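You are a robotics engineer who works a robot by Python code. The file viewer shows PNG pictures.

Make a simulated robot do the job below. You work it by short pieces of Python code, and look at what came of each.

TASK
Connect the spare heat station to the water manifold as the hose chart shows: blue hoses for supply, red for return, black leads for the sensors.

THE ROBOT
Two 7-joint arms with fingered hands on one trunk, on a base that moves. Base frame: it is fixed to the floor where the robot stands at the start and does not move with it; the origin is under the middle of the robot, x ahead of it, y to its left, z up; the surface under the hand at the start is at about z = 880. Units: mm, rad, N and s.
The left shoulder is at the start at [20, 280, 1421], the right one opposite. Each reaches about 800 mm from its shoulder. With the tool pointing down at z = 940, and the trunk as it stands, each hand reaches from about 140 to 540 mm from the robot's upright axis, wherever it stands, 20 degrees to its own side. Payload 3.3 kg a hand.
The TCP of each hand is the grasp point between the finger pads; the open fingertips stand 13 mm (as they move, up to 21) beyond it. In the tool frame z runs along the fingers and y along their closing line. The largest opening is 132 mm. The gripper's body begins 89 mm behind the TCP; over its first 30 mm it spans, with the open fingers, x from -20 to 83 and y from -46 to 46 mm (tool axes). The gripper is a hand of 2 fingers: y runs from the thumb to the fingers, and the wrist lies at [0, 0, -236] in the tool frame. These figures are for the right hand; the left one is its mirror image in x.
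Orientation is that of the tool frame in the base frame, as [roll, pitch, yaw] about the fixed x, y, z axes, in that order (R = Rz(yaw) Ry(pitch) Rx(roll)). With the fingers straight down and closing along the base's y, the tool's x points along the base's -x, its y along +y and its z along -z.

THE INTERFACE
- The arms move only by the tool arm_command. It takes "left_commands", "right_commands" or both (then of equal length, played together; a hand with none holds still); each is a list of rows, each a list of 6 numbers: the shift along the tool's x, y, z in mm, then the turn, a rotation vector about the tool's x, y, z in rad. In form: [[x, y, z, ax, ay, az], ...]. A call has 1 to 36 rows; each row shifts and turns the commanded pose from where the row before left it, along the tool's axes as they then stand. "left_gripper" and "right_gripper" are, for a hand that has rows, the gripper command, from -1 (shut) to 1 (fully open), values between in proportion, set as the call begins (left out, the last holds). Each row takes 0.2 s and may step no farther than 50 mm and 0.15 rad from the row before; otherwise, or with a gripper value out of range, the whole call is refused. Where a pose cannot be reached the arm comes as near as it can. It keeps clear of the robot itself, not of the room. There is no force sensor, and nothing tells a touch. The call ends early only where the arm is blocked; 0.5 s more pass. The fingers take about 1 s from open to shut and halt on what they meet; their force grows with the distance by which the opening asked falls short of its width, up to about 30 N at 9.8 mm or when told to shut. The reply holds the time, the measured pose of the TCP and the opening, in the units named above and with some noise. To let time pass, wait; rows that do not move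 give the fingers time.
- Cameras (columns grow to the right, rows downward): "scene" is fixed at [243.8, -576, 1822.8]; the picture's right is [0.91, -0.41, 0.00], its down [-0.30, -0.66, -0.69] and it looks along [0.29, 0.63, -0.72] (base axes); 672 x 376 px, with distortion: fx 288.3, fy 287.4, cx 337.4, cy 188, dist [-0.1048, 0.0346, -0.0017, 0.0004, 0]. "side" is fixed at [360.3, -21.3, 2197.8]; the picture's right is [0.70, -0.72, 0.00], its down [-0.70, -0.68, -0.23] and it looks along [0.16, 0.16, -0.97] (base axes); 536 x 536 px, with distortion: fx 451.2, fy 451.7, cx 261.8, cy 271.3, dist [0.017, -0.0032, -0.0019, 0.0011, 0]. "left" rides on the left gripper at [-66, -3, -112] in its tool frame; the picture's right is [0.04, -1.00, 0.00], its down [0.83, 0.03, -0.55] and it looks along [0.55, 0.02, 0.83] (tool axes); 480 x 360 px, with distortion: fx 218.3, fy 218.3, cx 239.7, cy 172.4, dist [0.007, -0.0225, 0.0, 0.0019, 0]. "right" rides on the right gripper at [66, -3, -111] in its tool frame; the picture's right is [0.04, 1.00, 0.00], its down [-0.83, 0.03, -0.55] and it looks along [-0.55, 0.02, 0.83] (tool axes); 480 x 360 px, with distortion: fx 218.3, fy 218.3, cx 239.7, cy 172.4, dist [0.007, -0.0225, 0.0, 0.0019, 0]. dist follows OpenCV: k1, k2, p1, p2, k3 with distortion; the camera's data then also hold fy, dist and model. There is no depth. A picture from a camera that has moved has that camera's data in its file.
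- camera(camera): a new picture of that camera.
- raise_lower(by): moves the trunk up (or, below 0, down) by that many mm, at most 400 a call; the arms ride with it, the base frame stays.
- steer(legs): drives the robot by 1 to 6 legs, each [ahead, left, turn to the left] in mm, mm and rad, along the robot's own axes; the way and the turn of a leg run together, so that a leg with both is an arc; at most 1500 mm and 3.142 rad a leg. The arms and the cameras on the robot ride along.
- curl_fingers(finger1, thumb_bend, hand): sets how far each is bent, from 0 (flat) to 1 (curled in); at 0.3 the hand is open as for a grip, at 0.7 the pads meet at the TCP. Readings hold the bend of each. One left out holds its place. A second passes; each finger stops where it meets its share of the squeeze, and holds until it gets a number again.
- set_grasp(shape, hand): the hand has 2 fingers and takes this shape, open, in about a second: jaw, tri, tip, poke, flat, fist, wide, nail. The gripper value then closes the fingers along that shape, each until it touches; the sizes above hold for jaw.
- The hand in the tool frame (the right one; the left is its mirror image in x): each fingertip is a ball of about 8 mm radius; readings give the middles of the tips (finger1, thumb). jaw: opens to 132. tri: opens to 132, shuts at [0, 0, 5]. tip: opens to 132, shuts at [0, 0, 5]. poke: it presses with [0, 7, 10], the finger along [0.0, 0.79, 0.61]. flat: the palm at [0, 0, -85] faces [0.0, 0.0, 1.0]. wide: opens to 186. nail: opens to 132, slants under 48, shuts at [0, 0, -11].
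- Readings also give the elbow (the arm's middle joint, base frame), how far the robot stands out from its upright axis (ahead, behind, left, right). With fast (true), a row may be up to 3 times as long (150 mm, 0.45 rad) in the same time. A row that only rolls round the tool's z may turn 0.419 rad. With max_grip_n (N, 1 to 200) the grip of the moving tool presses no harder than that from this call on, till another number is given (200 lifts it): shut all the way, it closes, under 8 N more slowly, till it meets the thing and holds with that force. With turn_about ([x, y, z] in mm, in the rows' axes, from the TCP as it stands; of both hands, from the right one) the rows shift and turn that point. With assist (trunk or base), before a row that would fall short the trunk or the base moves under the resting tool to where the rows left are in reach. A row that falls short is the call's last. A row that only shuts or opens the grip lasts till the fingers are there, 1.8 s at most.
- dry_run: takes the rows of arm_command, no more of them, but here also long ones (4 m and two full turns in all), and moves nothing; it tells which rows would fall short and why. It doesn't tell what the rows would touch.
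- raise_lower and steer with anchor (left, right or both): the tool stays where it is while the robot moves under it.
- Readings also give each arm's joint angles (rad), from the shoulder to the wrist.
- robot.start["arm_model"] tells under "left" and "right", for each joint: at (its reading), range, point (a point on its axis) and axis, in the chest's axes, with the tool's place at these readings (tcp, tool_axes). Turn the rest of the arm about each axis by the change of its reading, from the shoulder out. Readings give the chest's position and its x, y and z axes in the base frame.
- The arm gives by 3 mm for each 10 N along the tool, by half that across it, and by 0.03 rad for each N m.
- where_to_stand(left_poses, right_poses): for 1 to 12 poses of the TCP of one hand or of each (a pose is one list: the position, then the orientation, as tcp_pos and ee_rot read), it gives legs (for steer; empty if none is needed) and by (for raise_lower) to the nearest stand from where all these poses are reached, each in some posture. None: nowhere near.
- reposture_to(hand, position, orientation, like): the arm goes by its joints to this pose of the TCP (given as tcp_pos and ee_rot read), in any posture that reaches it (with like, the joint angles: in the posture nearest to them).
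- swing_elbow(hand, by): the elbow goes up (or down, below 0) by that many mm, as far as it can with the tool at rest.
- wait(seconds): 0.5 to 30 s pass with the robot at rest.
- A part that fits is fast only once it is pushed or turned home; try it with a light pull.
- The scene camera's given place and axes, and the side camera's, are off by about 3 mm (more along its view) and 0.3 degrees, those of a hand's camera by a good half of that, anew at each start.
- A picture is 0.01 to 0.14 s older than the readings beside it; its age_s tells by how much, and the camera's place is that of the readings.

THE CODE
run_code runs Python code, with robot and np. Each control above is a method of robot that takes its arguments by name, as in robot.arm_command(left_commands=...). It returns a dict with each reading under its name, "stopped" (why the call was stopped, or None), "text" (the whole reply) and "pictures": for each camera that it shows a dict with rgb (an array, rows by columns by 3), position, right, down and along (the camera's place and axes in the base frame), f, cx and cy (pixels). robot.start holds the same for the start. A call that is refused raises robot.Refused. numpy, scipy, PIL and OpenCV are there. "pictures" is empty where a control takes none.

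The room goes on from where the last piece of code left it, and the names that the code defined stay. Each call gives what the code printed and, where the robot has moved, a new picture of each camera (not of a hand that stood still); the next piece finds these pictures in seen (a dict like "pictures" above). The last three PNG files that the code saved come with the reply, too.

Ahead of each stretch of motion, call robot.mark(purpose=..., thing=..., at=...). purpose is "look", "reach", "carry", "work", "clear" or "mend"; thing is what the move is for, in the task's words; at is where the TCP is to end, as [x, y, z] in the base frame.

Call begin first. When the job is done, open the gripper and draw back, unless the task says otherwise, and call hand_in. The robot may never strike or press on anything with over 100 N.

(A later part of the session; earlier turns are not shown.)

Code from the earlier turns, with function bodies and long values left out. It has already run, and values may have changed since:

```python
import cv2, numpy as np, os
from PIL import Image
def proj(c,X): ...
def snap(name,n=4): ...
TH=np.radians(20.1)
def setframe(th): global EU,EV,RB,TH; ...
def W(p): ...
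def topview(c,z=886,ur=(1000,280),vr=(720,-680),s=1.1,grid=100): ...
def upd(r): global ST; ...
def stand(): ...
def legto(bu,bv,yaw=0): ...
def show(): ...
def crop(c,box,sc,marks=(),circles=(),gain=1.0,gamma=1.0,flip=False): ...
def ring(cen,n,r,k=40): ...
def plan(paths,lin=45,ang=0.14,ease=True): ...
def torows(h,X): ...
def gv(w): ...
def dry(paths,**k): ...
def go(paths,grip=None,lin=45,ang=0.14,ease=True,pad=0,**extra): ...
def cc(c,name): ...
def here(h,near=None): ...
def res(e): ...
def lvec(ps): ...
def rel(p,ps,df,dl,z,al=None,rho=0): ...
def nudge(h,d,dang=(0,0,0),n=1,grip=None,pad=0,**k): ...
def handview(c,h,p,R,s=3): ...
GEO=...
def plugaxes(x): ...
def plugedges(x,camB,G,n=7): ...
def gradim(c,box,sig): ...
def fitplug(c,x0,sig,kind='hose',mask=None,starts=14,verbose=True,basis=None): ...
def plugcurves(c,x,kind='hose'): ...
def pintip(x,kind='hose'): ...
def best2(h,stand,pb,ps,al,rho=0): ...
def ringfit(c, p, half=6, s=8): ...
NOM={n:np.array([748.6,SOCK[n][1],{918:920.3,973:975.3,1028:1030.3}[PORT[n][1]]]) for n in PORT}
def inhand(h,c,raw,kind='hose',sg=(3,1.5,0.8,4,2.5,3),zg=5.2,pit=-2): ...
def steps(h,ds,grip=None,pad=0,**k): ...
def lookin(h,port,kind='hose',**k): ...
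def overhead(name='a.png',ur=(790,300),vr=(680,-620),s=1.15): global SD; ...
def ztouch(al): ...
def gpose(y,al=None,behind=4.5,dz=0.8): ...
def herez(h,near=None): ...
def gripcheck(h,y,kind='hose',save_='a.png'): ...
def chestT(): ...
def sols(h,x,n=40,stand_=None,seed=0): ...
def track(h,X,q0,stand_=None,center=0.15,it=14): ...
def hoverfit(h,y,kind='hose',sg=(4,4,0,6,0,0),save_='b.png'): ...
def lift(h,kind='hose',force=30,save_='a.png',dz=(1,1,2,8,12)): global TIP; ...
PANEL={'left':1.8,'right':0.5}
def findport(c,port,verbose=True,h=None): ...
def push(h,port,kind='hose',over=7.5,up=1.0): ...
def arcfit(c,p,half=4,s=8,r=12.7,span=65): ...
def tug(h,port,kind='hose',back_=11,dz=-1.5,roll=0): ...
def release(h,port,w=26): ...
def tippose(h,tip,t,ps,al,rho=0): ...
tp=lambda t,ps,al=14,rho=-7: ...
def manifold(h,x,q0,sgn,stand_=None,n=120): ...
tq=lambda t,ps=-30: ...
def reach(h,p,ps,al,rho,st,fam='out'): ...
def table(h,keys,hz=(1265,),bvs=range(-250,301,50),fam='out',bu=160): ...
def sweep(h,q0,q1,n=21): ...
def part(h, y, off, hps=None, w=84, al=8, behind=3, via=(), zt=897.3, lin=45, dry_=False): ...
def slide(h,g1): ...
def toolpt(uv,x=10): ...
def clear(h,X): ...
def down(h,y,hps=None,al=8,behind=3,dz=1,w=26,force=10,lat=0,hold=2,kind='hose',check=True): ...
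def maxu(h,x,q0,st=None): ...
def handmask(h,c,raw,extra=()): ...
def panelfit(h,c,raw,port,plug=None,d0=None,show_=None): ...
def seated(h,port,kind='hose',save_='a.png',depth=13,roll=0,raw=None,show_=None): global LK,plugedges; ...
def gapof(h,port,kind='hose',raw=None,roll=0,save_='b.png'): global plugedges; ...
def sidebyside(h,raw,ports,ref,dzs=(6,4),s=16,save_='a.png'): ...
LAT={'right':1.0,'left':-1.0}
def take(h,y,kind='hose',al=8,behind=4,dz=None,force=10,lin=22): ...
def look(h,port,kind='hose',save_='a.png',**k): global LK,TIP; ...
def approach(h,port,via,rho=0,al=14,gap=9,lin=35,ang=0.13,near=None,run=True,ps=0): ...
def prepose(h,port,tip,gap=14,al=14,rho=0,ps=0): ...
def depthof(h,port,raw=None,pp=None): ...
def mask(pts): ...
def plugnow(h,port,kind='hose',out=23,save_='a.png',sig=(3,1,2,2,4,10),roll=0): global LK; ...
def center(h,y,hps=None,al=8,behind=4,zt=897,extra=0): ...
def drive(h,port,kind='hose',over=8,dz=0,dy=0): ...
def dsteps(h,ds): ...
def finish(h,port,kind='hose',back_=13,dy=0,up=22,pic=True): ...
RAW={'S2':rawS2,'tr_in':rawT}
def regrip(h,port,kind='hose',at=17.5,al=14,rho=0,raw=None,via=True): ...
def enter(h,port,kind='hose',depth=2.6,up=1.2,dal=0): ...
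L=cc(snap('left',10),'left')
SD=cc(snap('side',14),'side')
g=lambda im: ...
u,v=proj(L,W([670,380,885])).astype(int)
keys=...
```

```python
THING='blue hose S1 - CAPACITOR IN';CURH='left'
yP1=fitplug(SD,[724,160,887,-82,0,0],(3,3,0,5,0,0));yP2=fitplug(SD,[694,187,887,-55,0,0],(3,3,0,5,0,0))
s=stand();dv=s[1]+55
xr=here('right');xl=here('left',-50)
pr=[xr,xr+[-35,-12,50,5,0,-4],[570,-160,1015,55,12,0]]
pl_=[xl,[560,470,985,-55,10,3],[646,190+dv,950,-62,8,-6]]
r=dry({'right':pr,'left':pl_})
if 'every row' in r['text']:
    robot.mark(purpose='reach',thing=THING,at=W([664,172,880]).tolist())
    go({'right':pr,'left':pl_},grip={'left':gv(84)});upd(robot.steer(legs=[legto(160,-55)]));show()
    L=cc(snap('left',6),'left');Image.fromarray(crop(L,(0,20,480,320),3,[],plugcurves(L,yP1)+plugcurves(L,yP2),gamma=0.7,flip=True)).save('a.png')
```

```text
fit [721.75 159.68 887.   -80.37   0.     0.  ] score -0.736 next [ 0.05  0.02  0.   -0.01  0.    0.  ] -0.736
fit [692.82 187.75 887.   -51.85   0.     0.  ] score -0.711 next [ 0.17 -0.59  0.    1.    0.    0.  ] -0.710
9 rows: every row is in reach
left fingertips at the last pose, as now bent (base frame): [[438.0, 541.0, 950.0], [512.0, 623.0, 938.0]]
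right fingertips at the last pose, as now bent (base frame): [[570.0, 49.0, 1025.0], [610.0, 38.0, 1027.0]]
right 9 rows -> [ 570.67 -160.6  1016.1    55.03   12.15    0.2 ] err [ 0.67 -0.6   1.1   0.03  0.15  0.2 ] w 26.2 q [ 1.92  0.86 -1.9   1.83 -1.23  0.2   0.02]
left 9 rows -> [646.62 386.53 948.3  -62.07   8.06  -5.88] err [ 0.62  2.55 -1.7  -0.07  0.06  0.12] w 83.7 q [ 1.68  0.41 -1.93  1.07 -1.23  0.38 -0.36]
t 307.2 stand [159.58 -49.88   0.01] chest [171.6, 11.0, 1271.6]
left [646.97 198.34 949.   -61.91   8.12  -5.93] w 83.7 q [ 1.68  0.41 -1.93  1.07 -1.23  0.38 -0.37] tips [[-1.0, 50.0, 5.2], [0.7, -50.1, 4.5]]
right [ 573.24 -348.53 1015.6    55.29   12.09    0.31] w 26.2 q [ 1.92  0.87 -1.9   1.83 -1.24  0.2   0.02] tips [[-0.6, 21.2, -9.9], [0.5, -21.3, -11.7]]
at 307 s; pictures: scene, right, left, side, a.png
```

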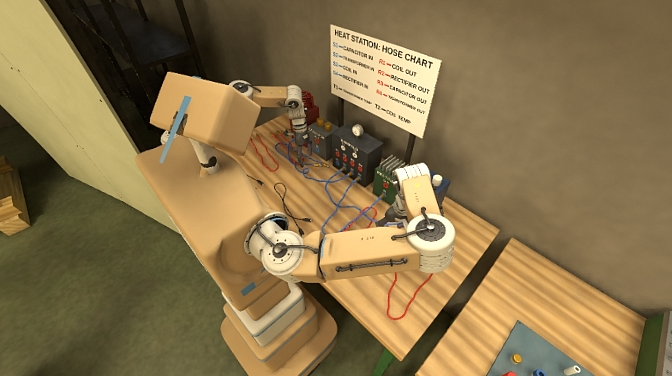

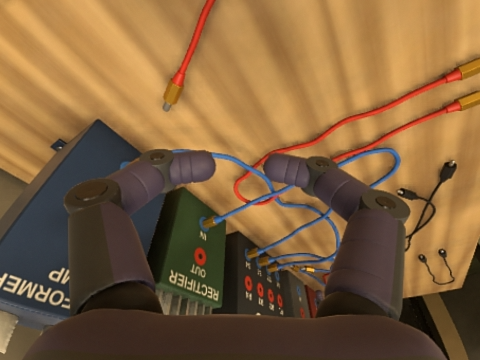

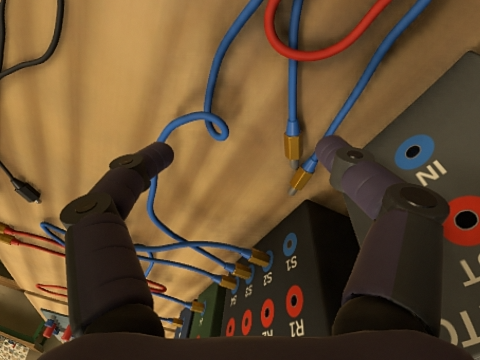

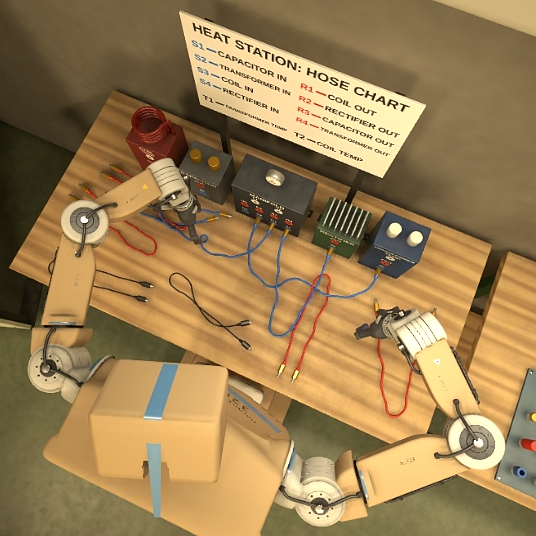

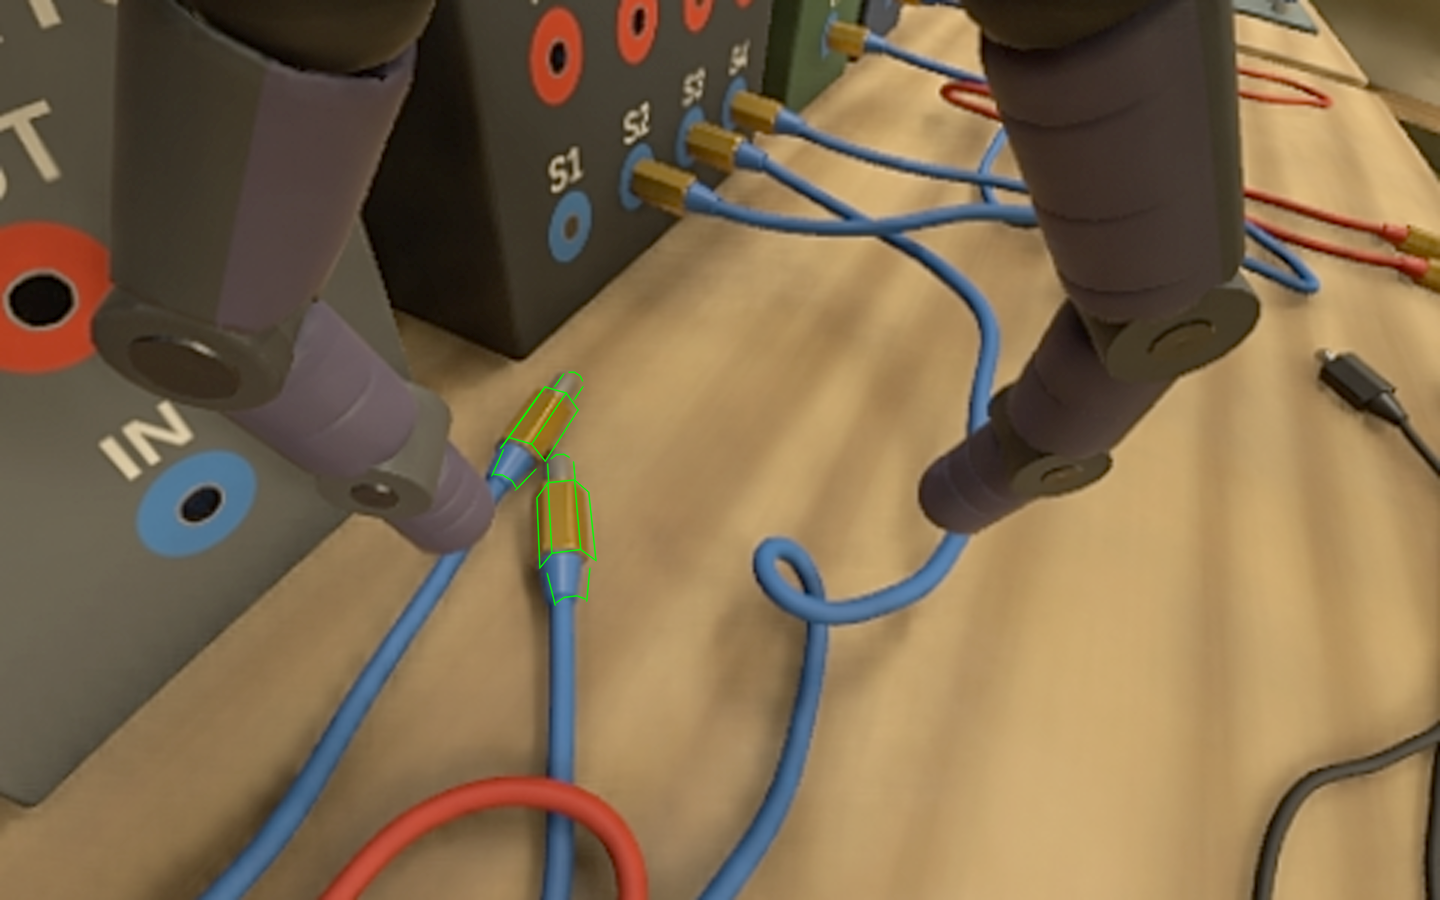

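```python
raw=snap('left',12);c=cc(raw,'left');pp=panelfit('left',c,raw,'S2');d=pp-NOM['S2'];cur=[]
pe=plugedges
def nopin(x,camB,G_,n=7):
    A,Bq,w=pe(x,camB,G_);ax=plugaxes(x)[:,0];k=np.maximum((A-x[:3])@ax,(Bq-x[:3])@ax)<G_['Lb']/2+.1;return A[k],Bq[k],w[k]
def sidegap(c,port,d,roll=0,kind='hose'):
    global plugedges
    pp=NOM[port]+d;arm=GEO[kind]['Lb']/2;Bm=np.eye(6);Bm[1,3]=-arm*np.pi/180;Bm[2,4]=-arm*np.pi/180;plugedges=nopin
    try: y=fitplug(c,np.r_[pp-[arm+.5,0,0],0,0,roll],[2,0.2,0.4,1.2,1.5,20],kind,basis=Bm,verbose=False);cv=plugcurves(c,y,kind)
    finally: plugedges=pe
    print(port,'gap %.1f'%(pp[0]-y[0]-arm),y[3:]);return cv+[ring(W(pp),EU,12.7)]
for n,r in(('S2',-15),('S3',15),('S4',15)): cur+=sidegap(c,n,d,r)
u,v=proj(c,W(NOM['S3'])).astype(int);bx=(u-45,v-30,u+35,v+25)
Image.fromarray(np.vstack([crop(c,bx,12,[],cur,gamma=0.65,flip=True),crop(c,bx,12,gamma=0.65,flip=True)])).save('a.png')
yP1=fitplug(c,yP1,(2,2,0,4,0,15));yP2=fitplug(c,yP2,(2,2,0,4,0,15))
Image.fromarray(g(topview(c,884,(750,580),(270,90),5.5,grid=20))).save('b.png')
```

```text
panel shift [ 0.73  1.88 -0.26] pts 145 rings 6
S2 gap 0.8 [ -0.09   0.07 -24.18]
S3 gap 0.9 [-0.37  1.12  8.76]
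S4 gap 0.9 [-0.51  0.7  14.84]
fit [723.91 160.93 887.   -79.01   0.    -0.28] score -0.690 next [-0.09 -0.05  0.    0.1   0.    6.02] -0.686
fit [694.56 188.06 887.   -54.17   0.     2.59] score -0.684 next [ 0.01  0.01  0.   -0.01  0.    0.01] -0.684
at 307 s; pictures: a.png, b.png
```

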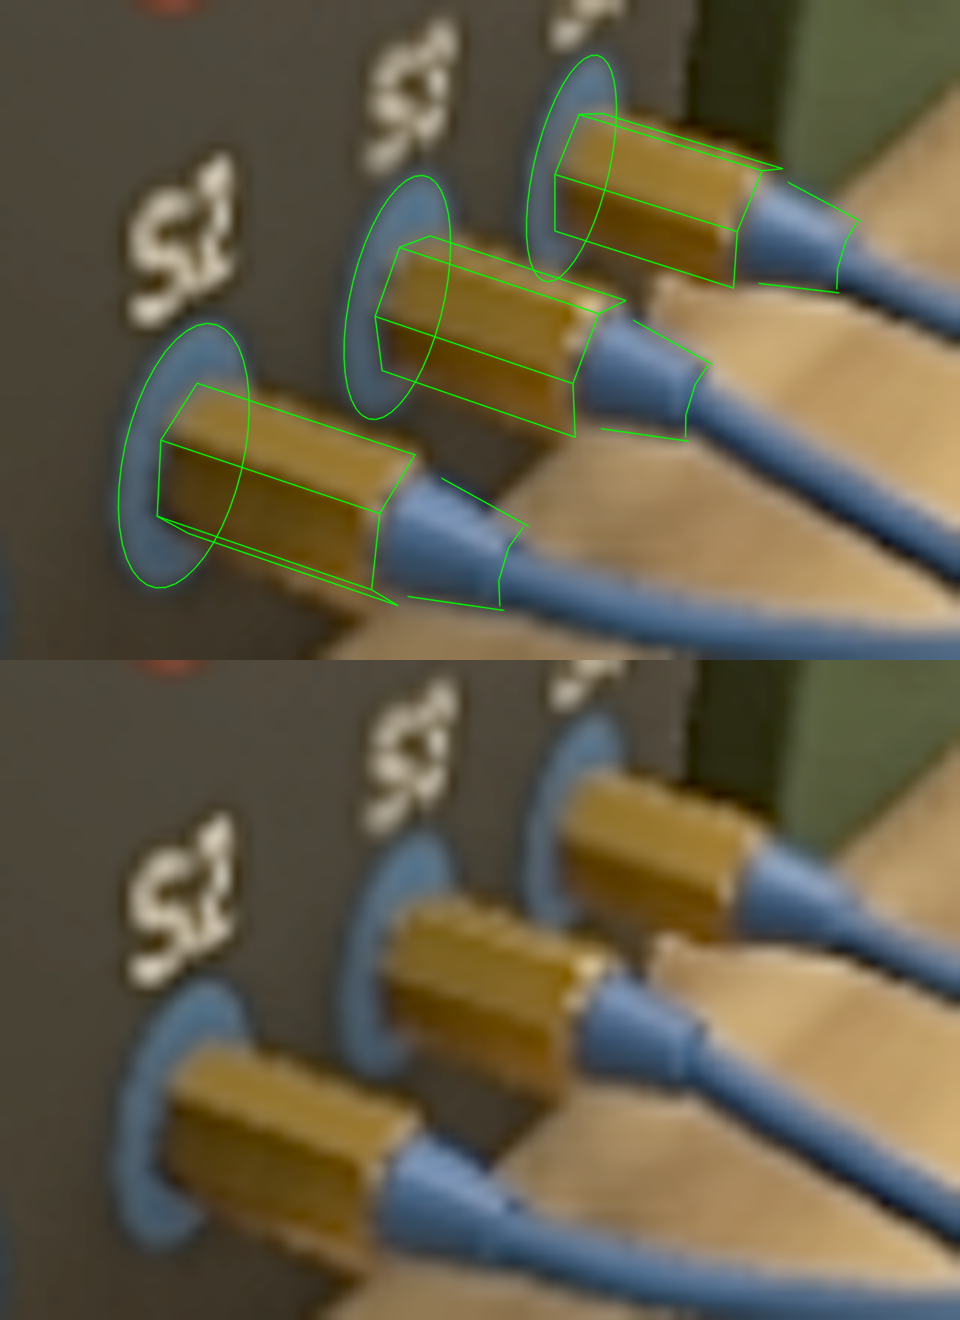

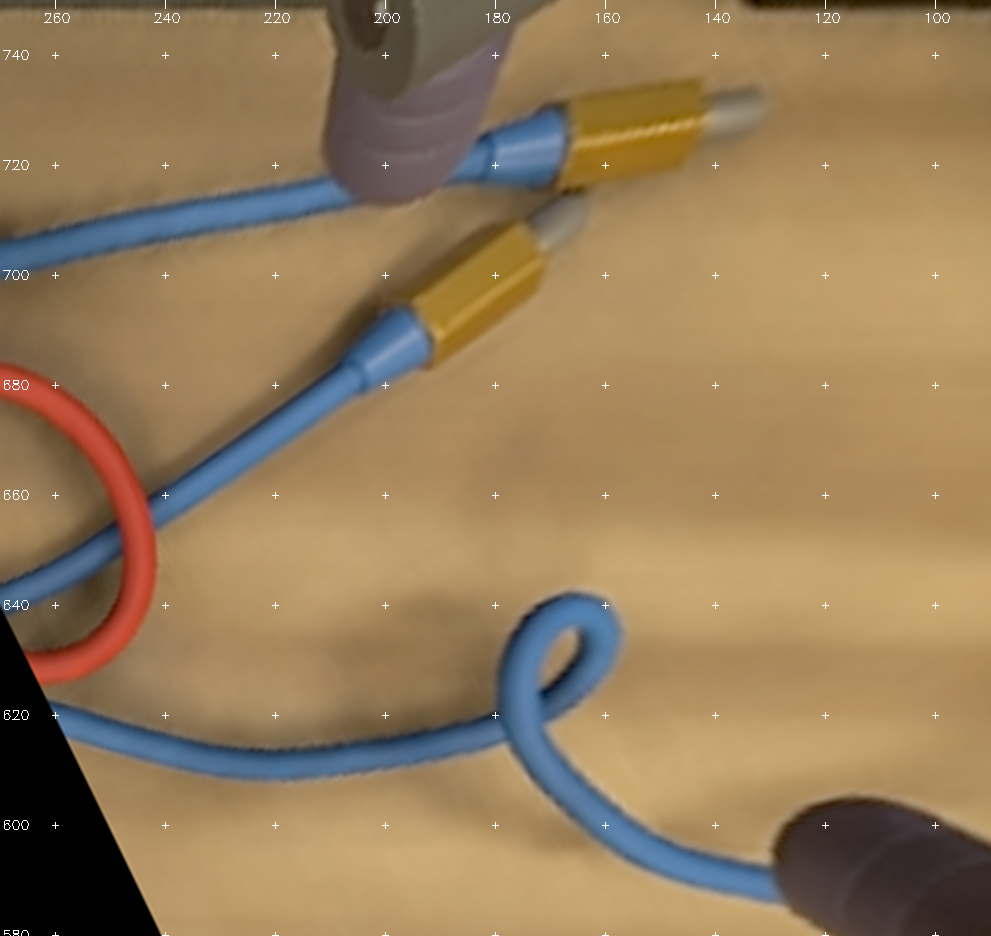

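```python
TH=None if False else TH
T84=[0,-50,5]
tp_=lambda p,ps,rho:tippose('left',[p[0],p[1],892.3],T84,ps,8,rho)
P=[tp_((698,212),-52,-8),tp_((703,199),-53,-8),tp_((696,191),-55,-7),tp_((686,184),-57,-6)]
x0=herez('left',-60)
A=plan({'left':[x0,P[0]+[0,0,25,0,0,0],P[0]]},lin=22)['left']
X=np.vstack([A,P[1:]]);print(clear('left',X));rows=torows('left',X);print(robot.dry_run(left_commands=rows)['text'].split('\n')[0])
upd(robot.arm_command(left_commands=rows));print(herez('left',-57)-P[-1])
c=cc(snap('left',5),'left');y2=fitplug(c,[673,177,887,-62,0,0],(5,5,0,8,0,25))
Image.fromarray(crop(c,(40,20,440,290),3.3,[],plugcurves(c,y2),gamma=0.7,flip=True)).save('a.png')
```

```text
22.47975812254606
every row is in reach
[ 0.83 -0.98  1.18  0.02 -0.1   0.03]
fit [675.81 172.58 887.   -73.11   0.    -4.39] score -0.683 next [ 0.11 -0.02  0.    0.    0.   -0.2 ] -0.681
at 309 s; pictures: scene, left, side, a.png
```

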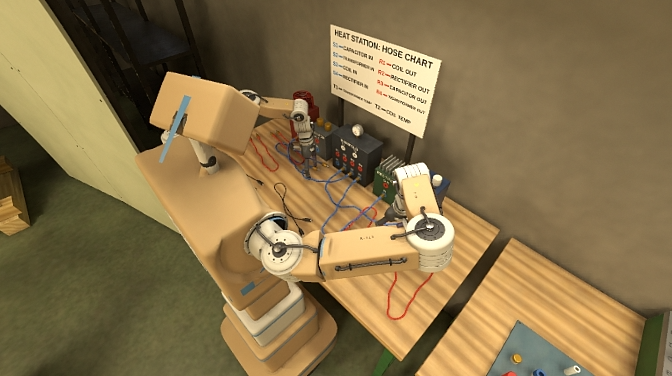

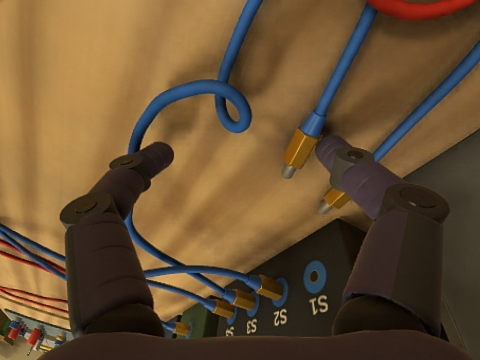

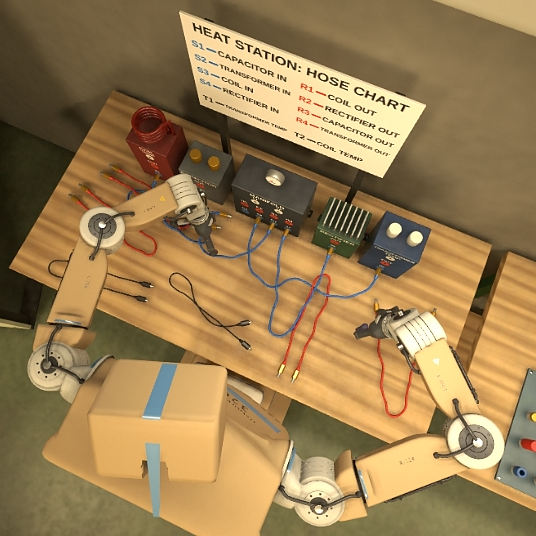

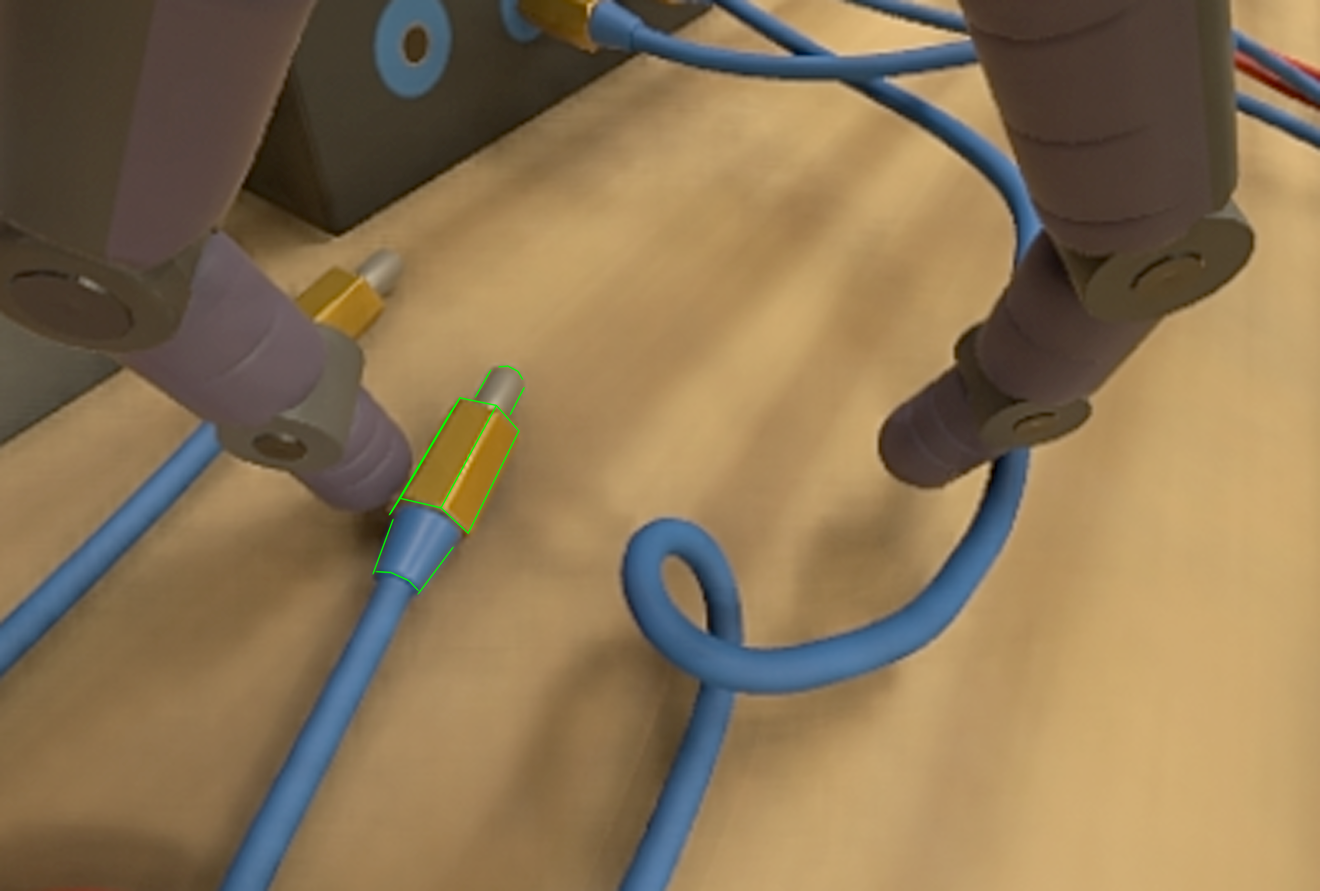

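```python
center('left',y2,hps=-61,behind=3,extra=1.5,zt=897.5)
c=cc(snap('left',4),'left');y2=fitplug(c,y2,(2,2,0,4,0,15))
down('left',y2,hps=-63,behind=3.5,dz=1.2,lat=LAT['left'],check=False)
raw=snap('left',3);c=cc(raw,'left');Image.fromarray(crop(c,(40,20,440,290),3.3,gamma=0.7,flip=True)).save('b.png')
```

```text
left 4 rows -> [673.55 177.01 897.   -60.8    8.08  -0.15] err [-0.9   0.96 -0.5   0.2   0.08 -0.15] w 83.7 q [ 1.56  0.29 -1.95  0.96 -1.11  0.25 -0.33]
fit [674.94 173.95 887.   -73.07   0.     3.11] score -0.678 next [-0.    0.01  0.    0.05  0.    0.04] -0.678
down [672.94 174.9  878.41 -63.41   7.96  -0.02] err [-0.28 -0.22  0.19 -0.41 -0.04 -0.02] [[0.2, 18.6, -11.9], [-0.2, -22.4, -11.4]]
shut w 11.0 [[-0.6, 10.9, -11.8], [0.3, -14.4, -12.4]] t 313.6
at 314 s; pictures: scene, left, side, b.png
```

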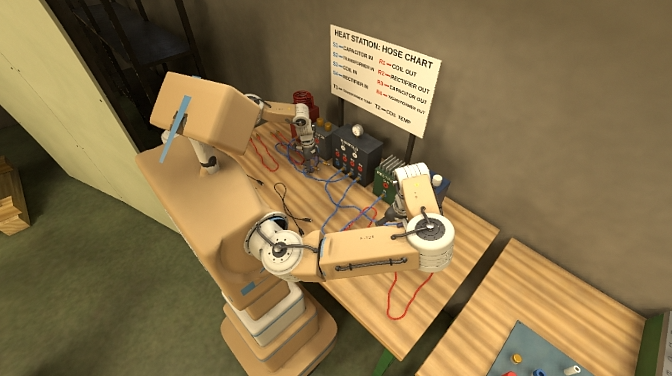

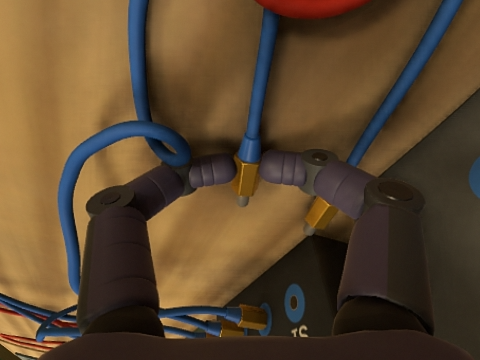

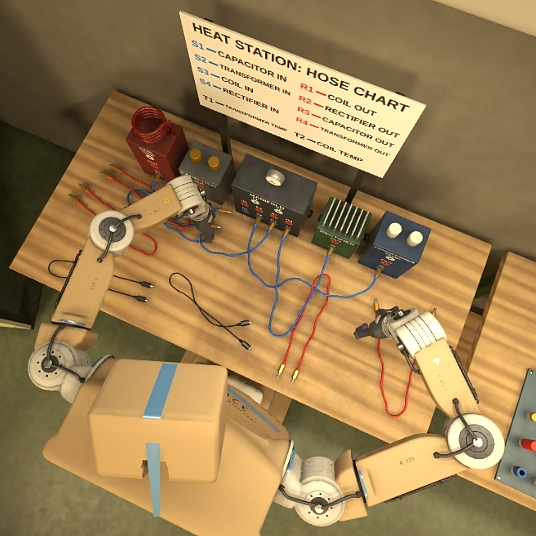

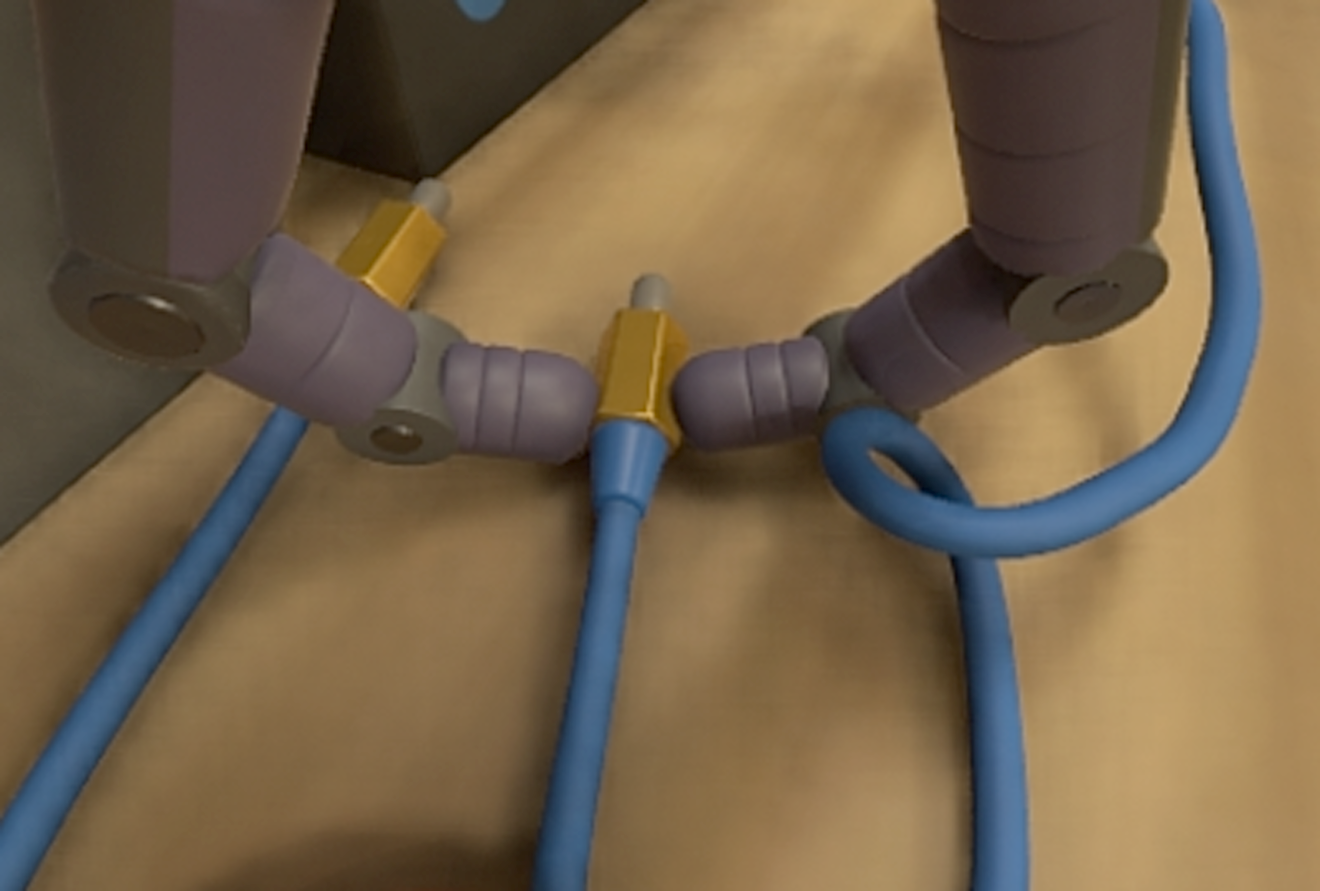

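```python
robot.mark(purpose='carry',thing=THING,at=W([712,237,912]).tolist())
lift('left',dz=(1,1,2,8,12))
```

```text
steps [673.34 176.09 903.09 -63.26   8.01   0.11] moved [ 0.07  1.03 25.77  0.14  0.05  0.09] asked [ 0.  0. 24.  0.  0.  0.] w 6.5 t 315.2
fit [676.46 175.07 909.27 -64.57   6.41   4.22] score -0.739 next [-0.    0.02 -0.06  0.04 -0.36 -0.12] -0.738
 in hand (fwd,left,up) [3.16 2.34 5.8 ] yaw/pitch/roll [-1.29 -1.6   3.93] tip [29.14  1.76  5.07]
[[0.0, 10.0, -10.5], [0.6, -13.2, -11.6]]
at 315 s; pictures: scene, left, side, a.png
```

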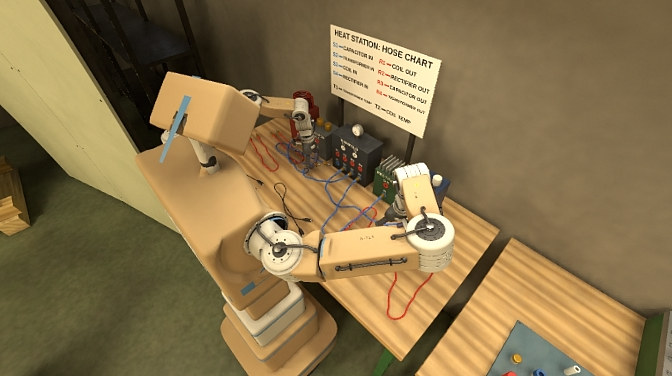

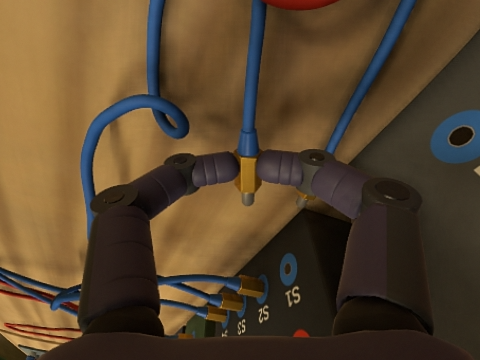

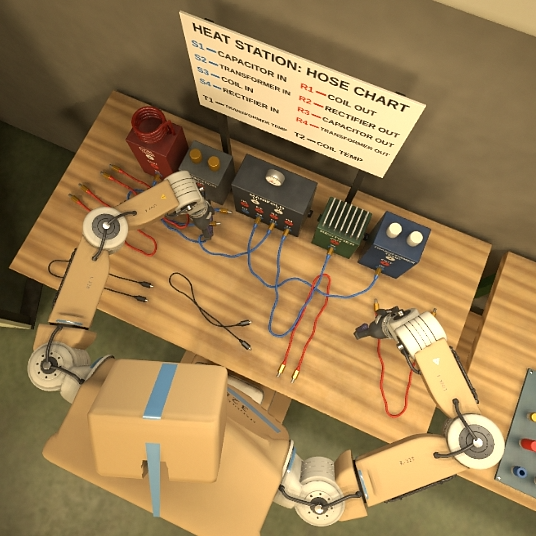

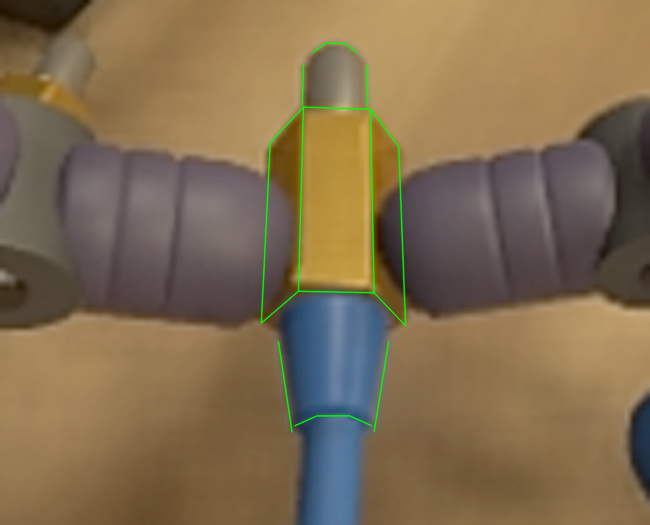

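```python
PANEL['left']=1.0
if approach('left','cap_in',[[672,200,922,-30,9,0]],near=-63,al=10,gap=6): d=look('left','cap_in')
```

```text
10 rows; clearance 12; every row is in reach
left 10 rows -> [713.63 237.63 908.7    0.01   9.68  -0.03] err [-0.27  1.13  0.27  0.01 -0.32 -0.03] w 4.3 q [ 1.51  0.3  -1.76  0.72 -1.23  0.03  0.46]
fit [715.74 240.83 915.8   -0.37   7.41  -1.41] score -0.659 next [-0.39  0.03 -0.07 -0.02  1.67  0.13] -0.658
 in hand (fwd,left,up) [3.09 2.22 6.56] yaw/pitch/roll [-0.3  -2.29 -1.5 ] tip [29.07  2.09  5.51]
panel shift [ 1.35  1.99 -1.17] pts 59 rings 2
tip->port [ 8.43 -1.47 -0.03] plug yaw/pitch [-0.37  7.41]
at 318 s; pictures: scene, left, side, a.png
```

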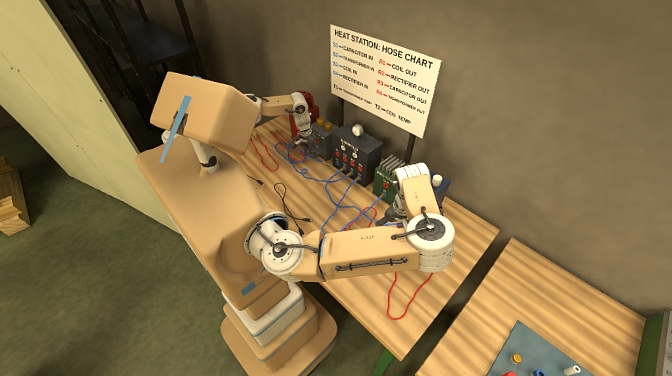

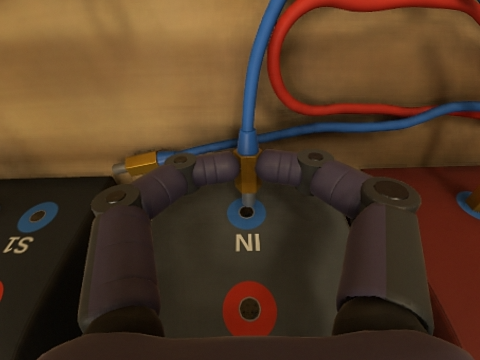

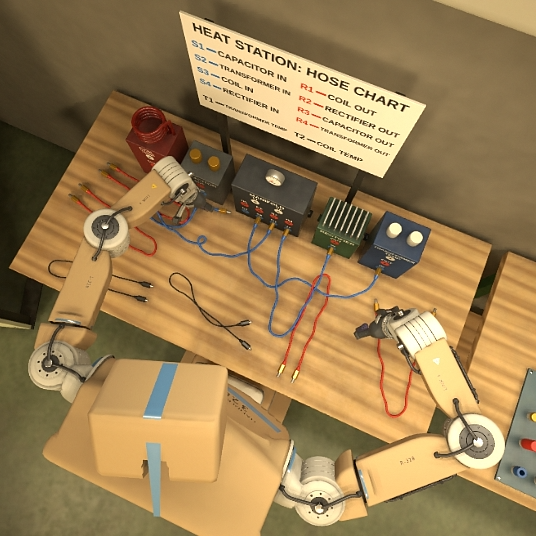

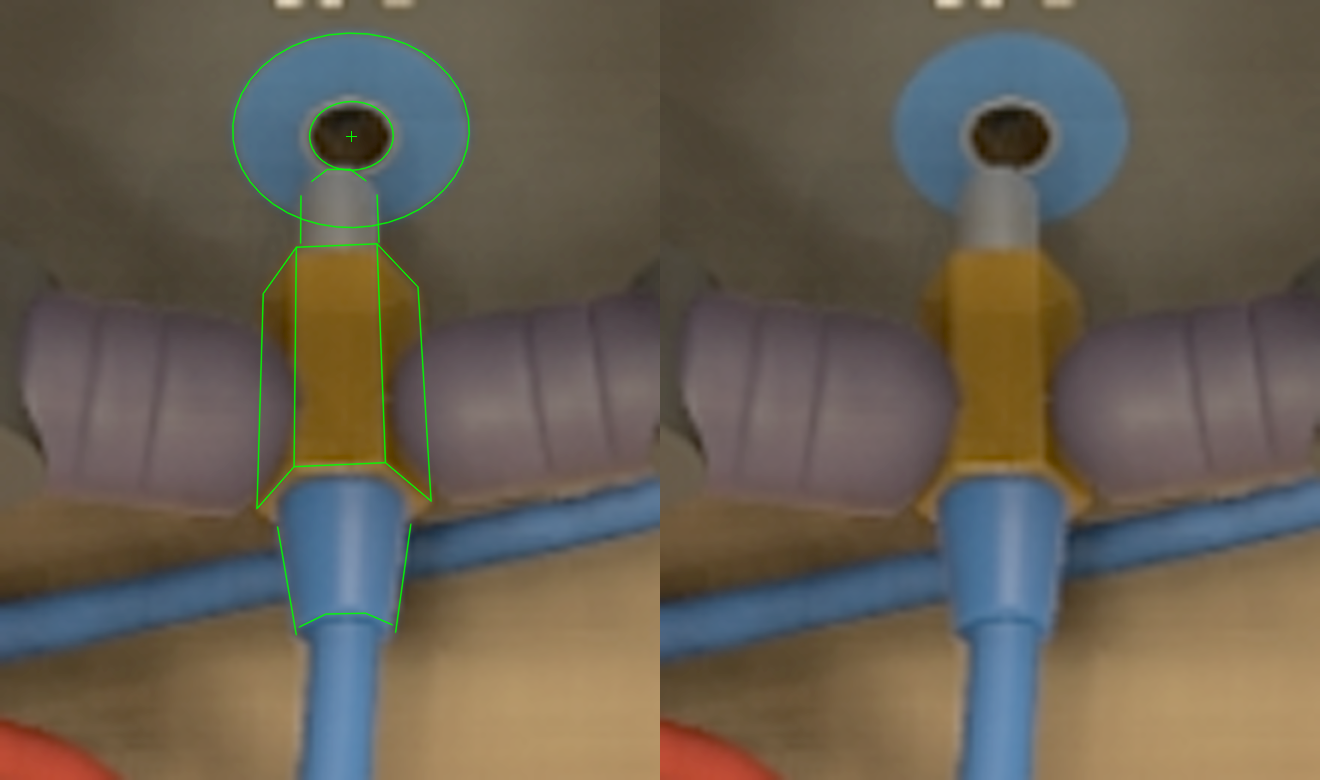

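```python
overhead()
```

```text
at 318 s; pictures: a.png
```

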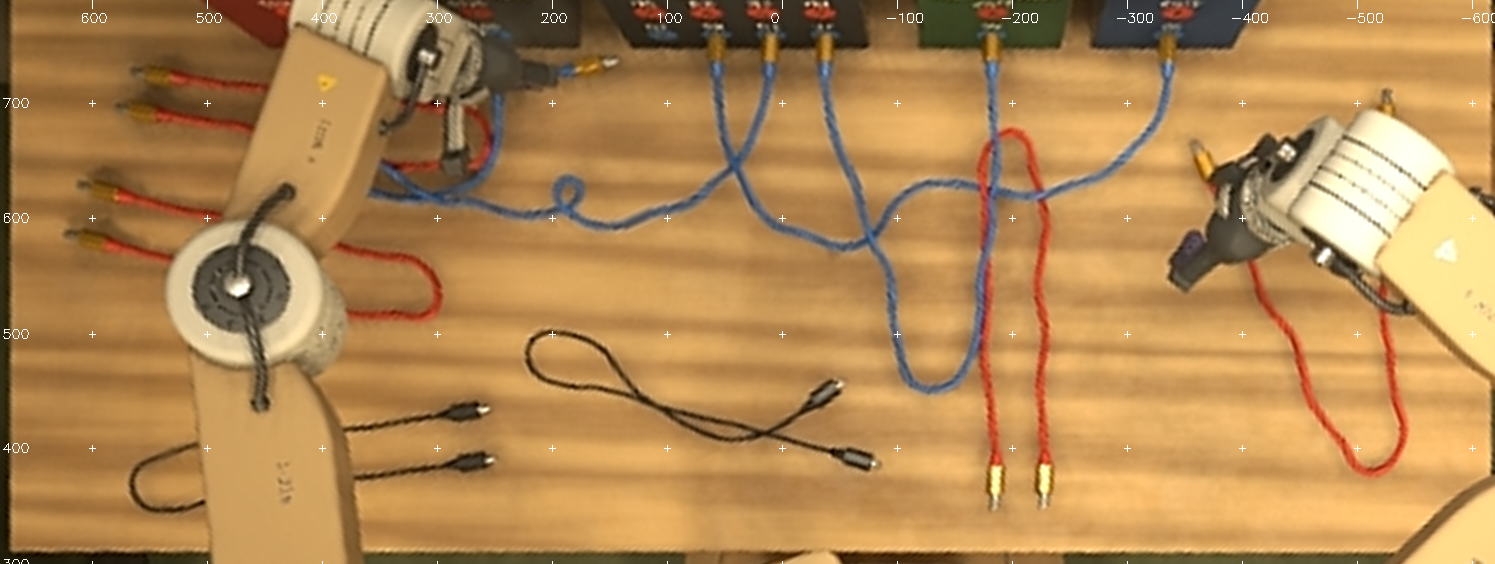

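```python
show();d=look('left','cap_in');print(LK['y'],LK['pp'])
```

```text
t 317.7 stand [159.62 -49.47   0.13] chest [171.0, 12.1, 1271.8]
left [713.63 237.63 908.7    0.01   9.68  -0.03] w 4.3 q [ 1.51  0.3  -1.76  0.72 -1.23  0.03  0.46] tips [[0.3, 10.4, -9.8], [0.6, -13.2, -11.6]]
right [ 573.98 -347.09 1015.1    55.29   12.09    0.31] w 26.2 q [ 1.92  0.87 -1.9   1.83 -1.24  0.2   0.02] tips [[-0.6, 21.2, -9.9], [0.5, -21.3, -11.7]]
fit [715.49 240.97 916.05  -0.85   7.26  -0.44] score -0.658 next [-0.08 -0.08 -0.39  0.36  2.   -0.09] -0.657
 in hand (fwd,left,up) [2.89 2.36 6.83] yaw/pitch/roll [-0.77 -2.44 -0.62] tip [28.87  2.01  5.73]
panel shift [ 1.21  1.98 -1.09] pts 57 rings 2
tip->port [ 8.53 -1.4  -0.12] plug yaw/pitch [-0.85  7.26]
[715.49 240.97 916.05  -0.85   7.26  -0.44] [749.81 239.18 919.21]
at 318 s; pictures: a.png
```

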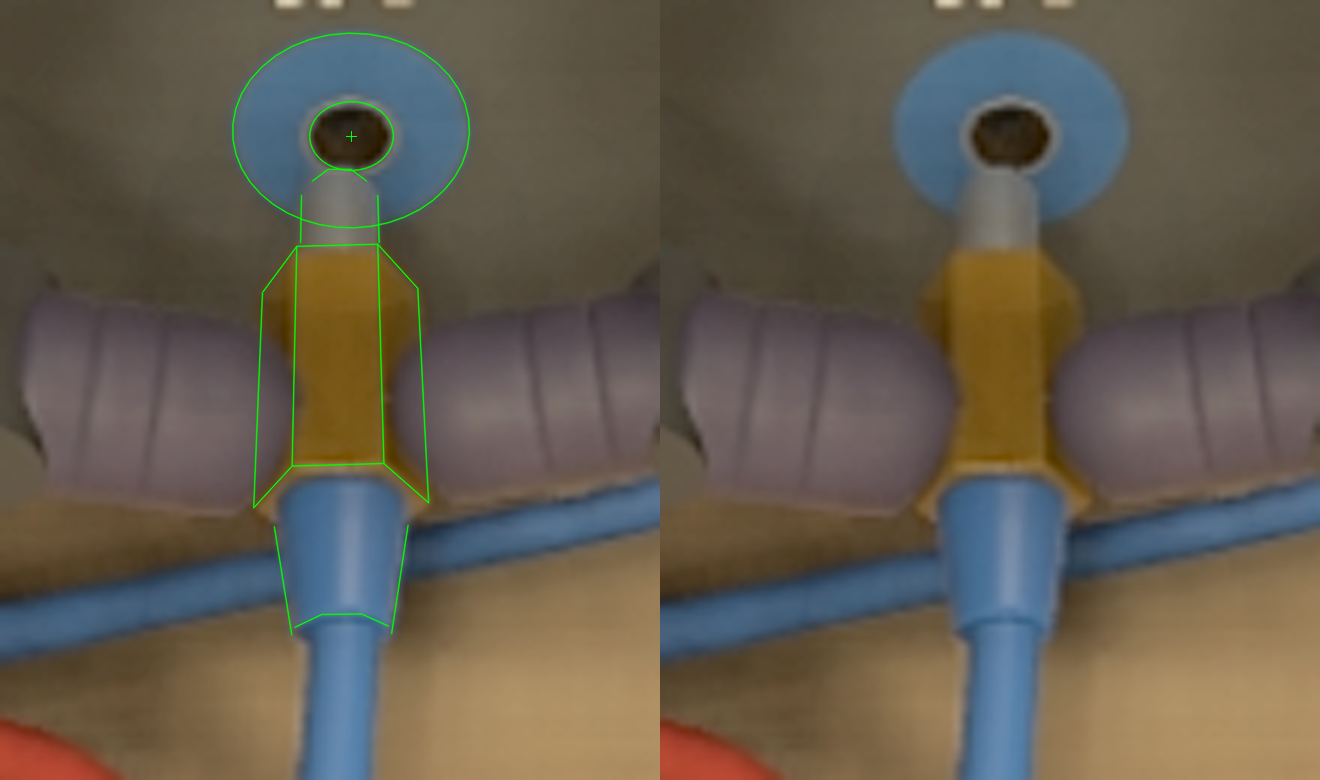

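```python
ok=dsteps('left',[(8.5,-1.4,0),(2.6,0,0),(0,0,4,0,-1.5,0),(8,0,0),(8,0,0)])
if ok: y=enter('left','cap_in',up=0.8,dal=-1.5)
```

```text
every row is in reach
steps [725.23 236.78 911.07   0.1    8.28   0.07] moved [11.44 -1.83  2.25  0.16 -1.42  0.03] asked [10.95 -1.78  3.96  0.   -1.5   0.  ] w 4.1 t 319.3
panel shift [ 1.11  2.03 -0.66] pts 60 rings 2
fit [726.11 239.15 918.45  -0.68   1.75  -2.16] score -0.706 next [-0.15  0.15  0.12  0.75  0.64  2.95] -0.705
tip-port [ 2.39 -0.38 -0.4 ] TCP-port [-24.48  -2.44  -8.57] w 4.1
at 320 s; pictures: scene, left, side, a.png
```

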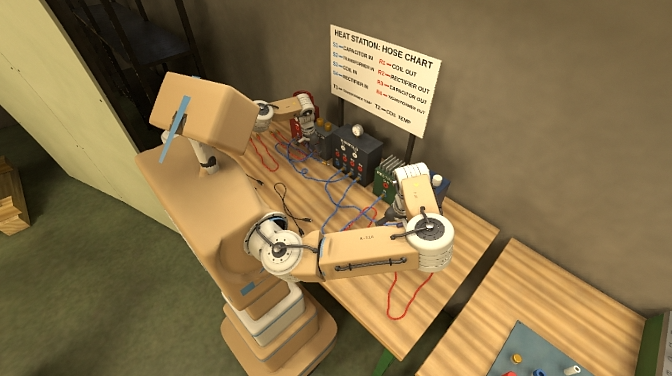

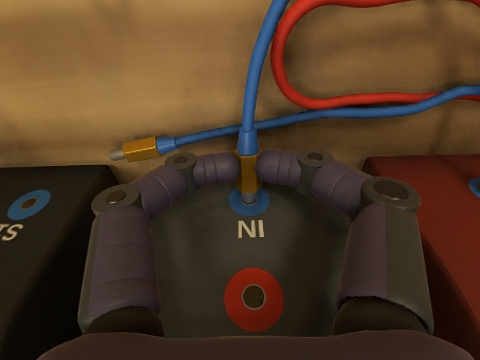

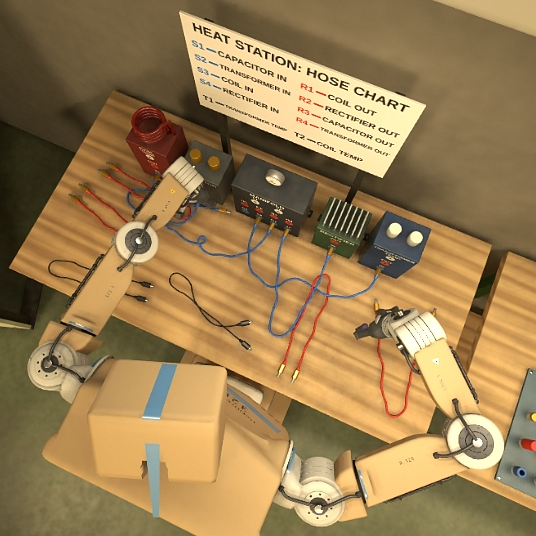

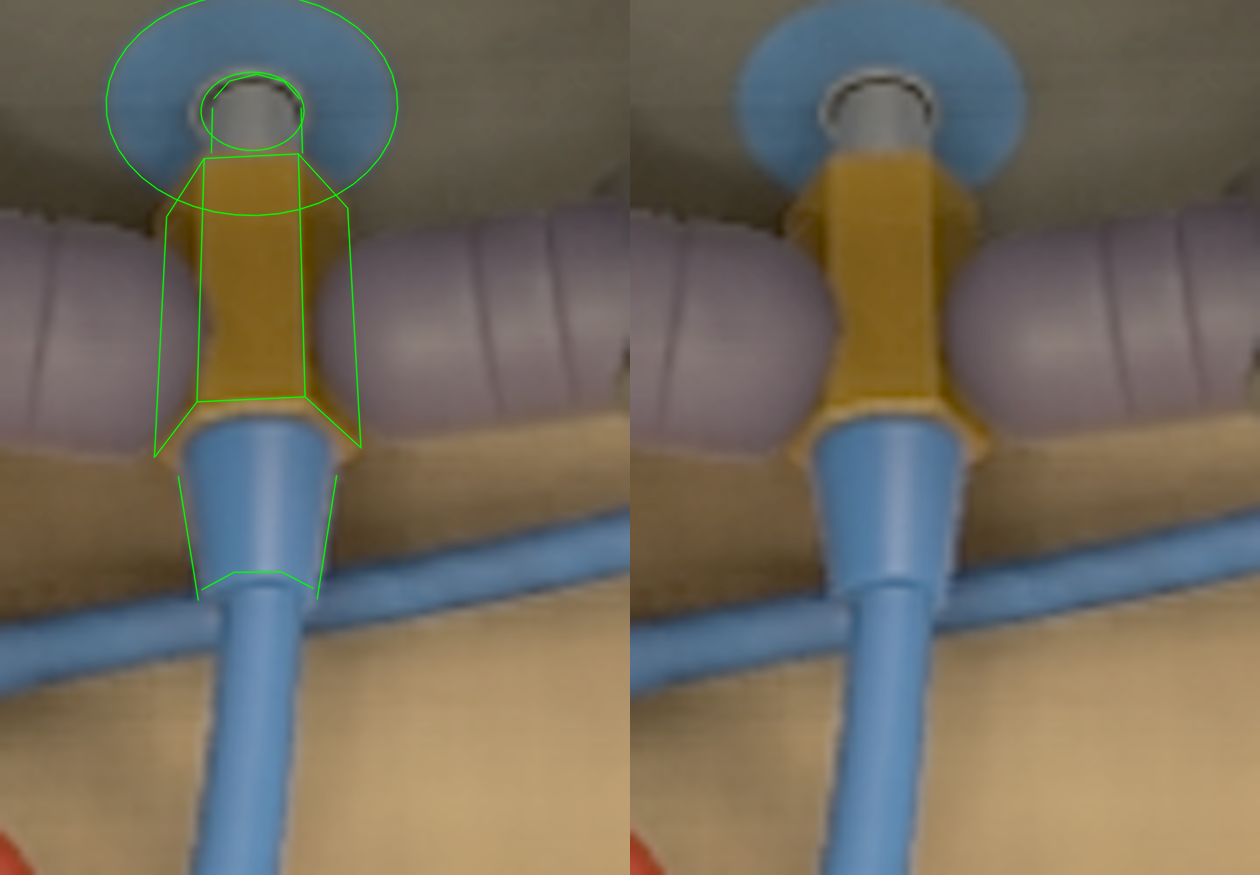

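```python
if dsteps('left',[(5,0,0),(5,0,0),(7,0,0)]): drive('left','cap_in',over=5.5)
```

```text
every row is in reach
steps [734.93 236.29 912.06   0.36   7.99  -0.05] moved [ 9.7  -0.5   1.    0.26 -0.29 -0.12] asked [17.11  0.    0.    0.    0.    0.  ] w 4.8 t 321.4
panel shift [ 2.96  2.1  -1.84] pts 53 rings 2
fit [733.37 239.19 917.45   1.05   1.22  -0.64] score -0.613 next [ 0.08  0.01 -0.08 -0.03  0.2   0.2 ] -0.613
tip-port [ 7.8   0.36 -0.46] TCP-port [-16.63  -3.02  -6.4 ] w 4.8
cap_in cone starts 31.7 mm from the panel [31.9 31.7 31.6]
at 321 s; pictures: scene, left, side, a.png
```

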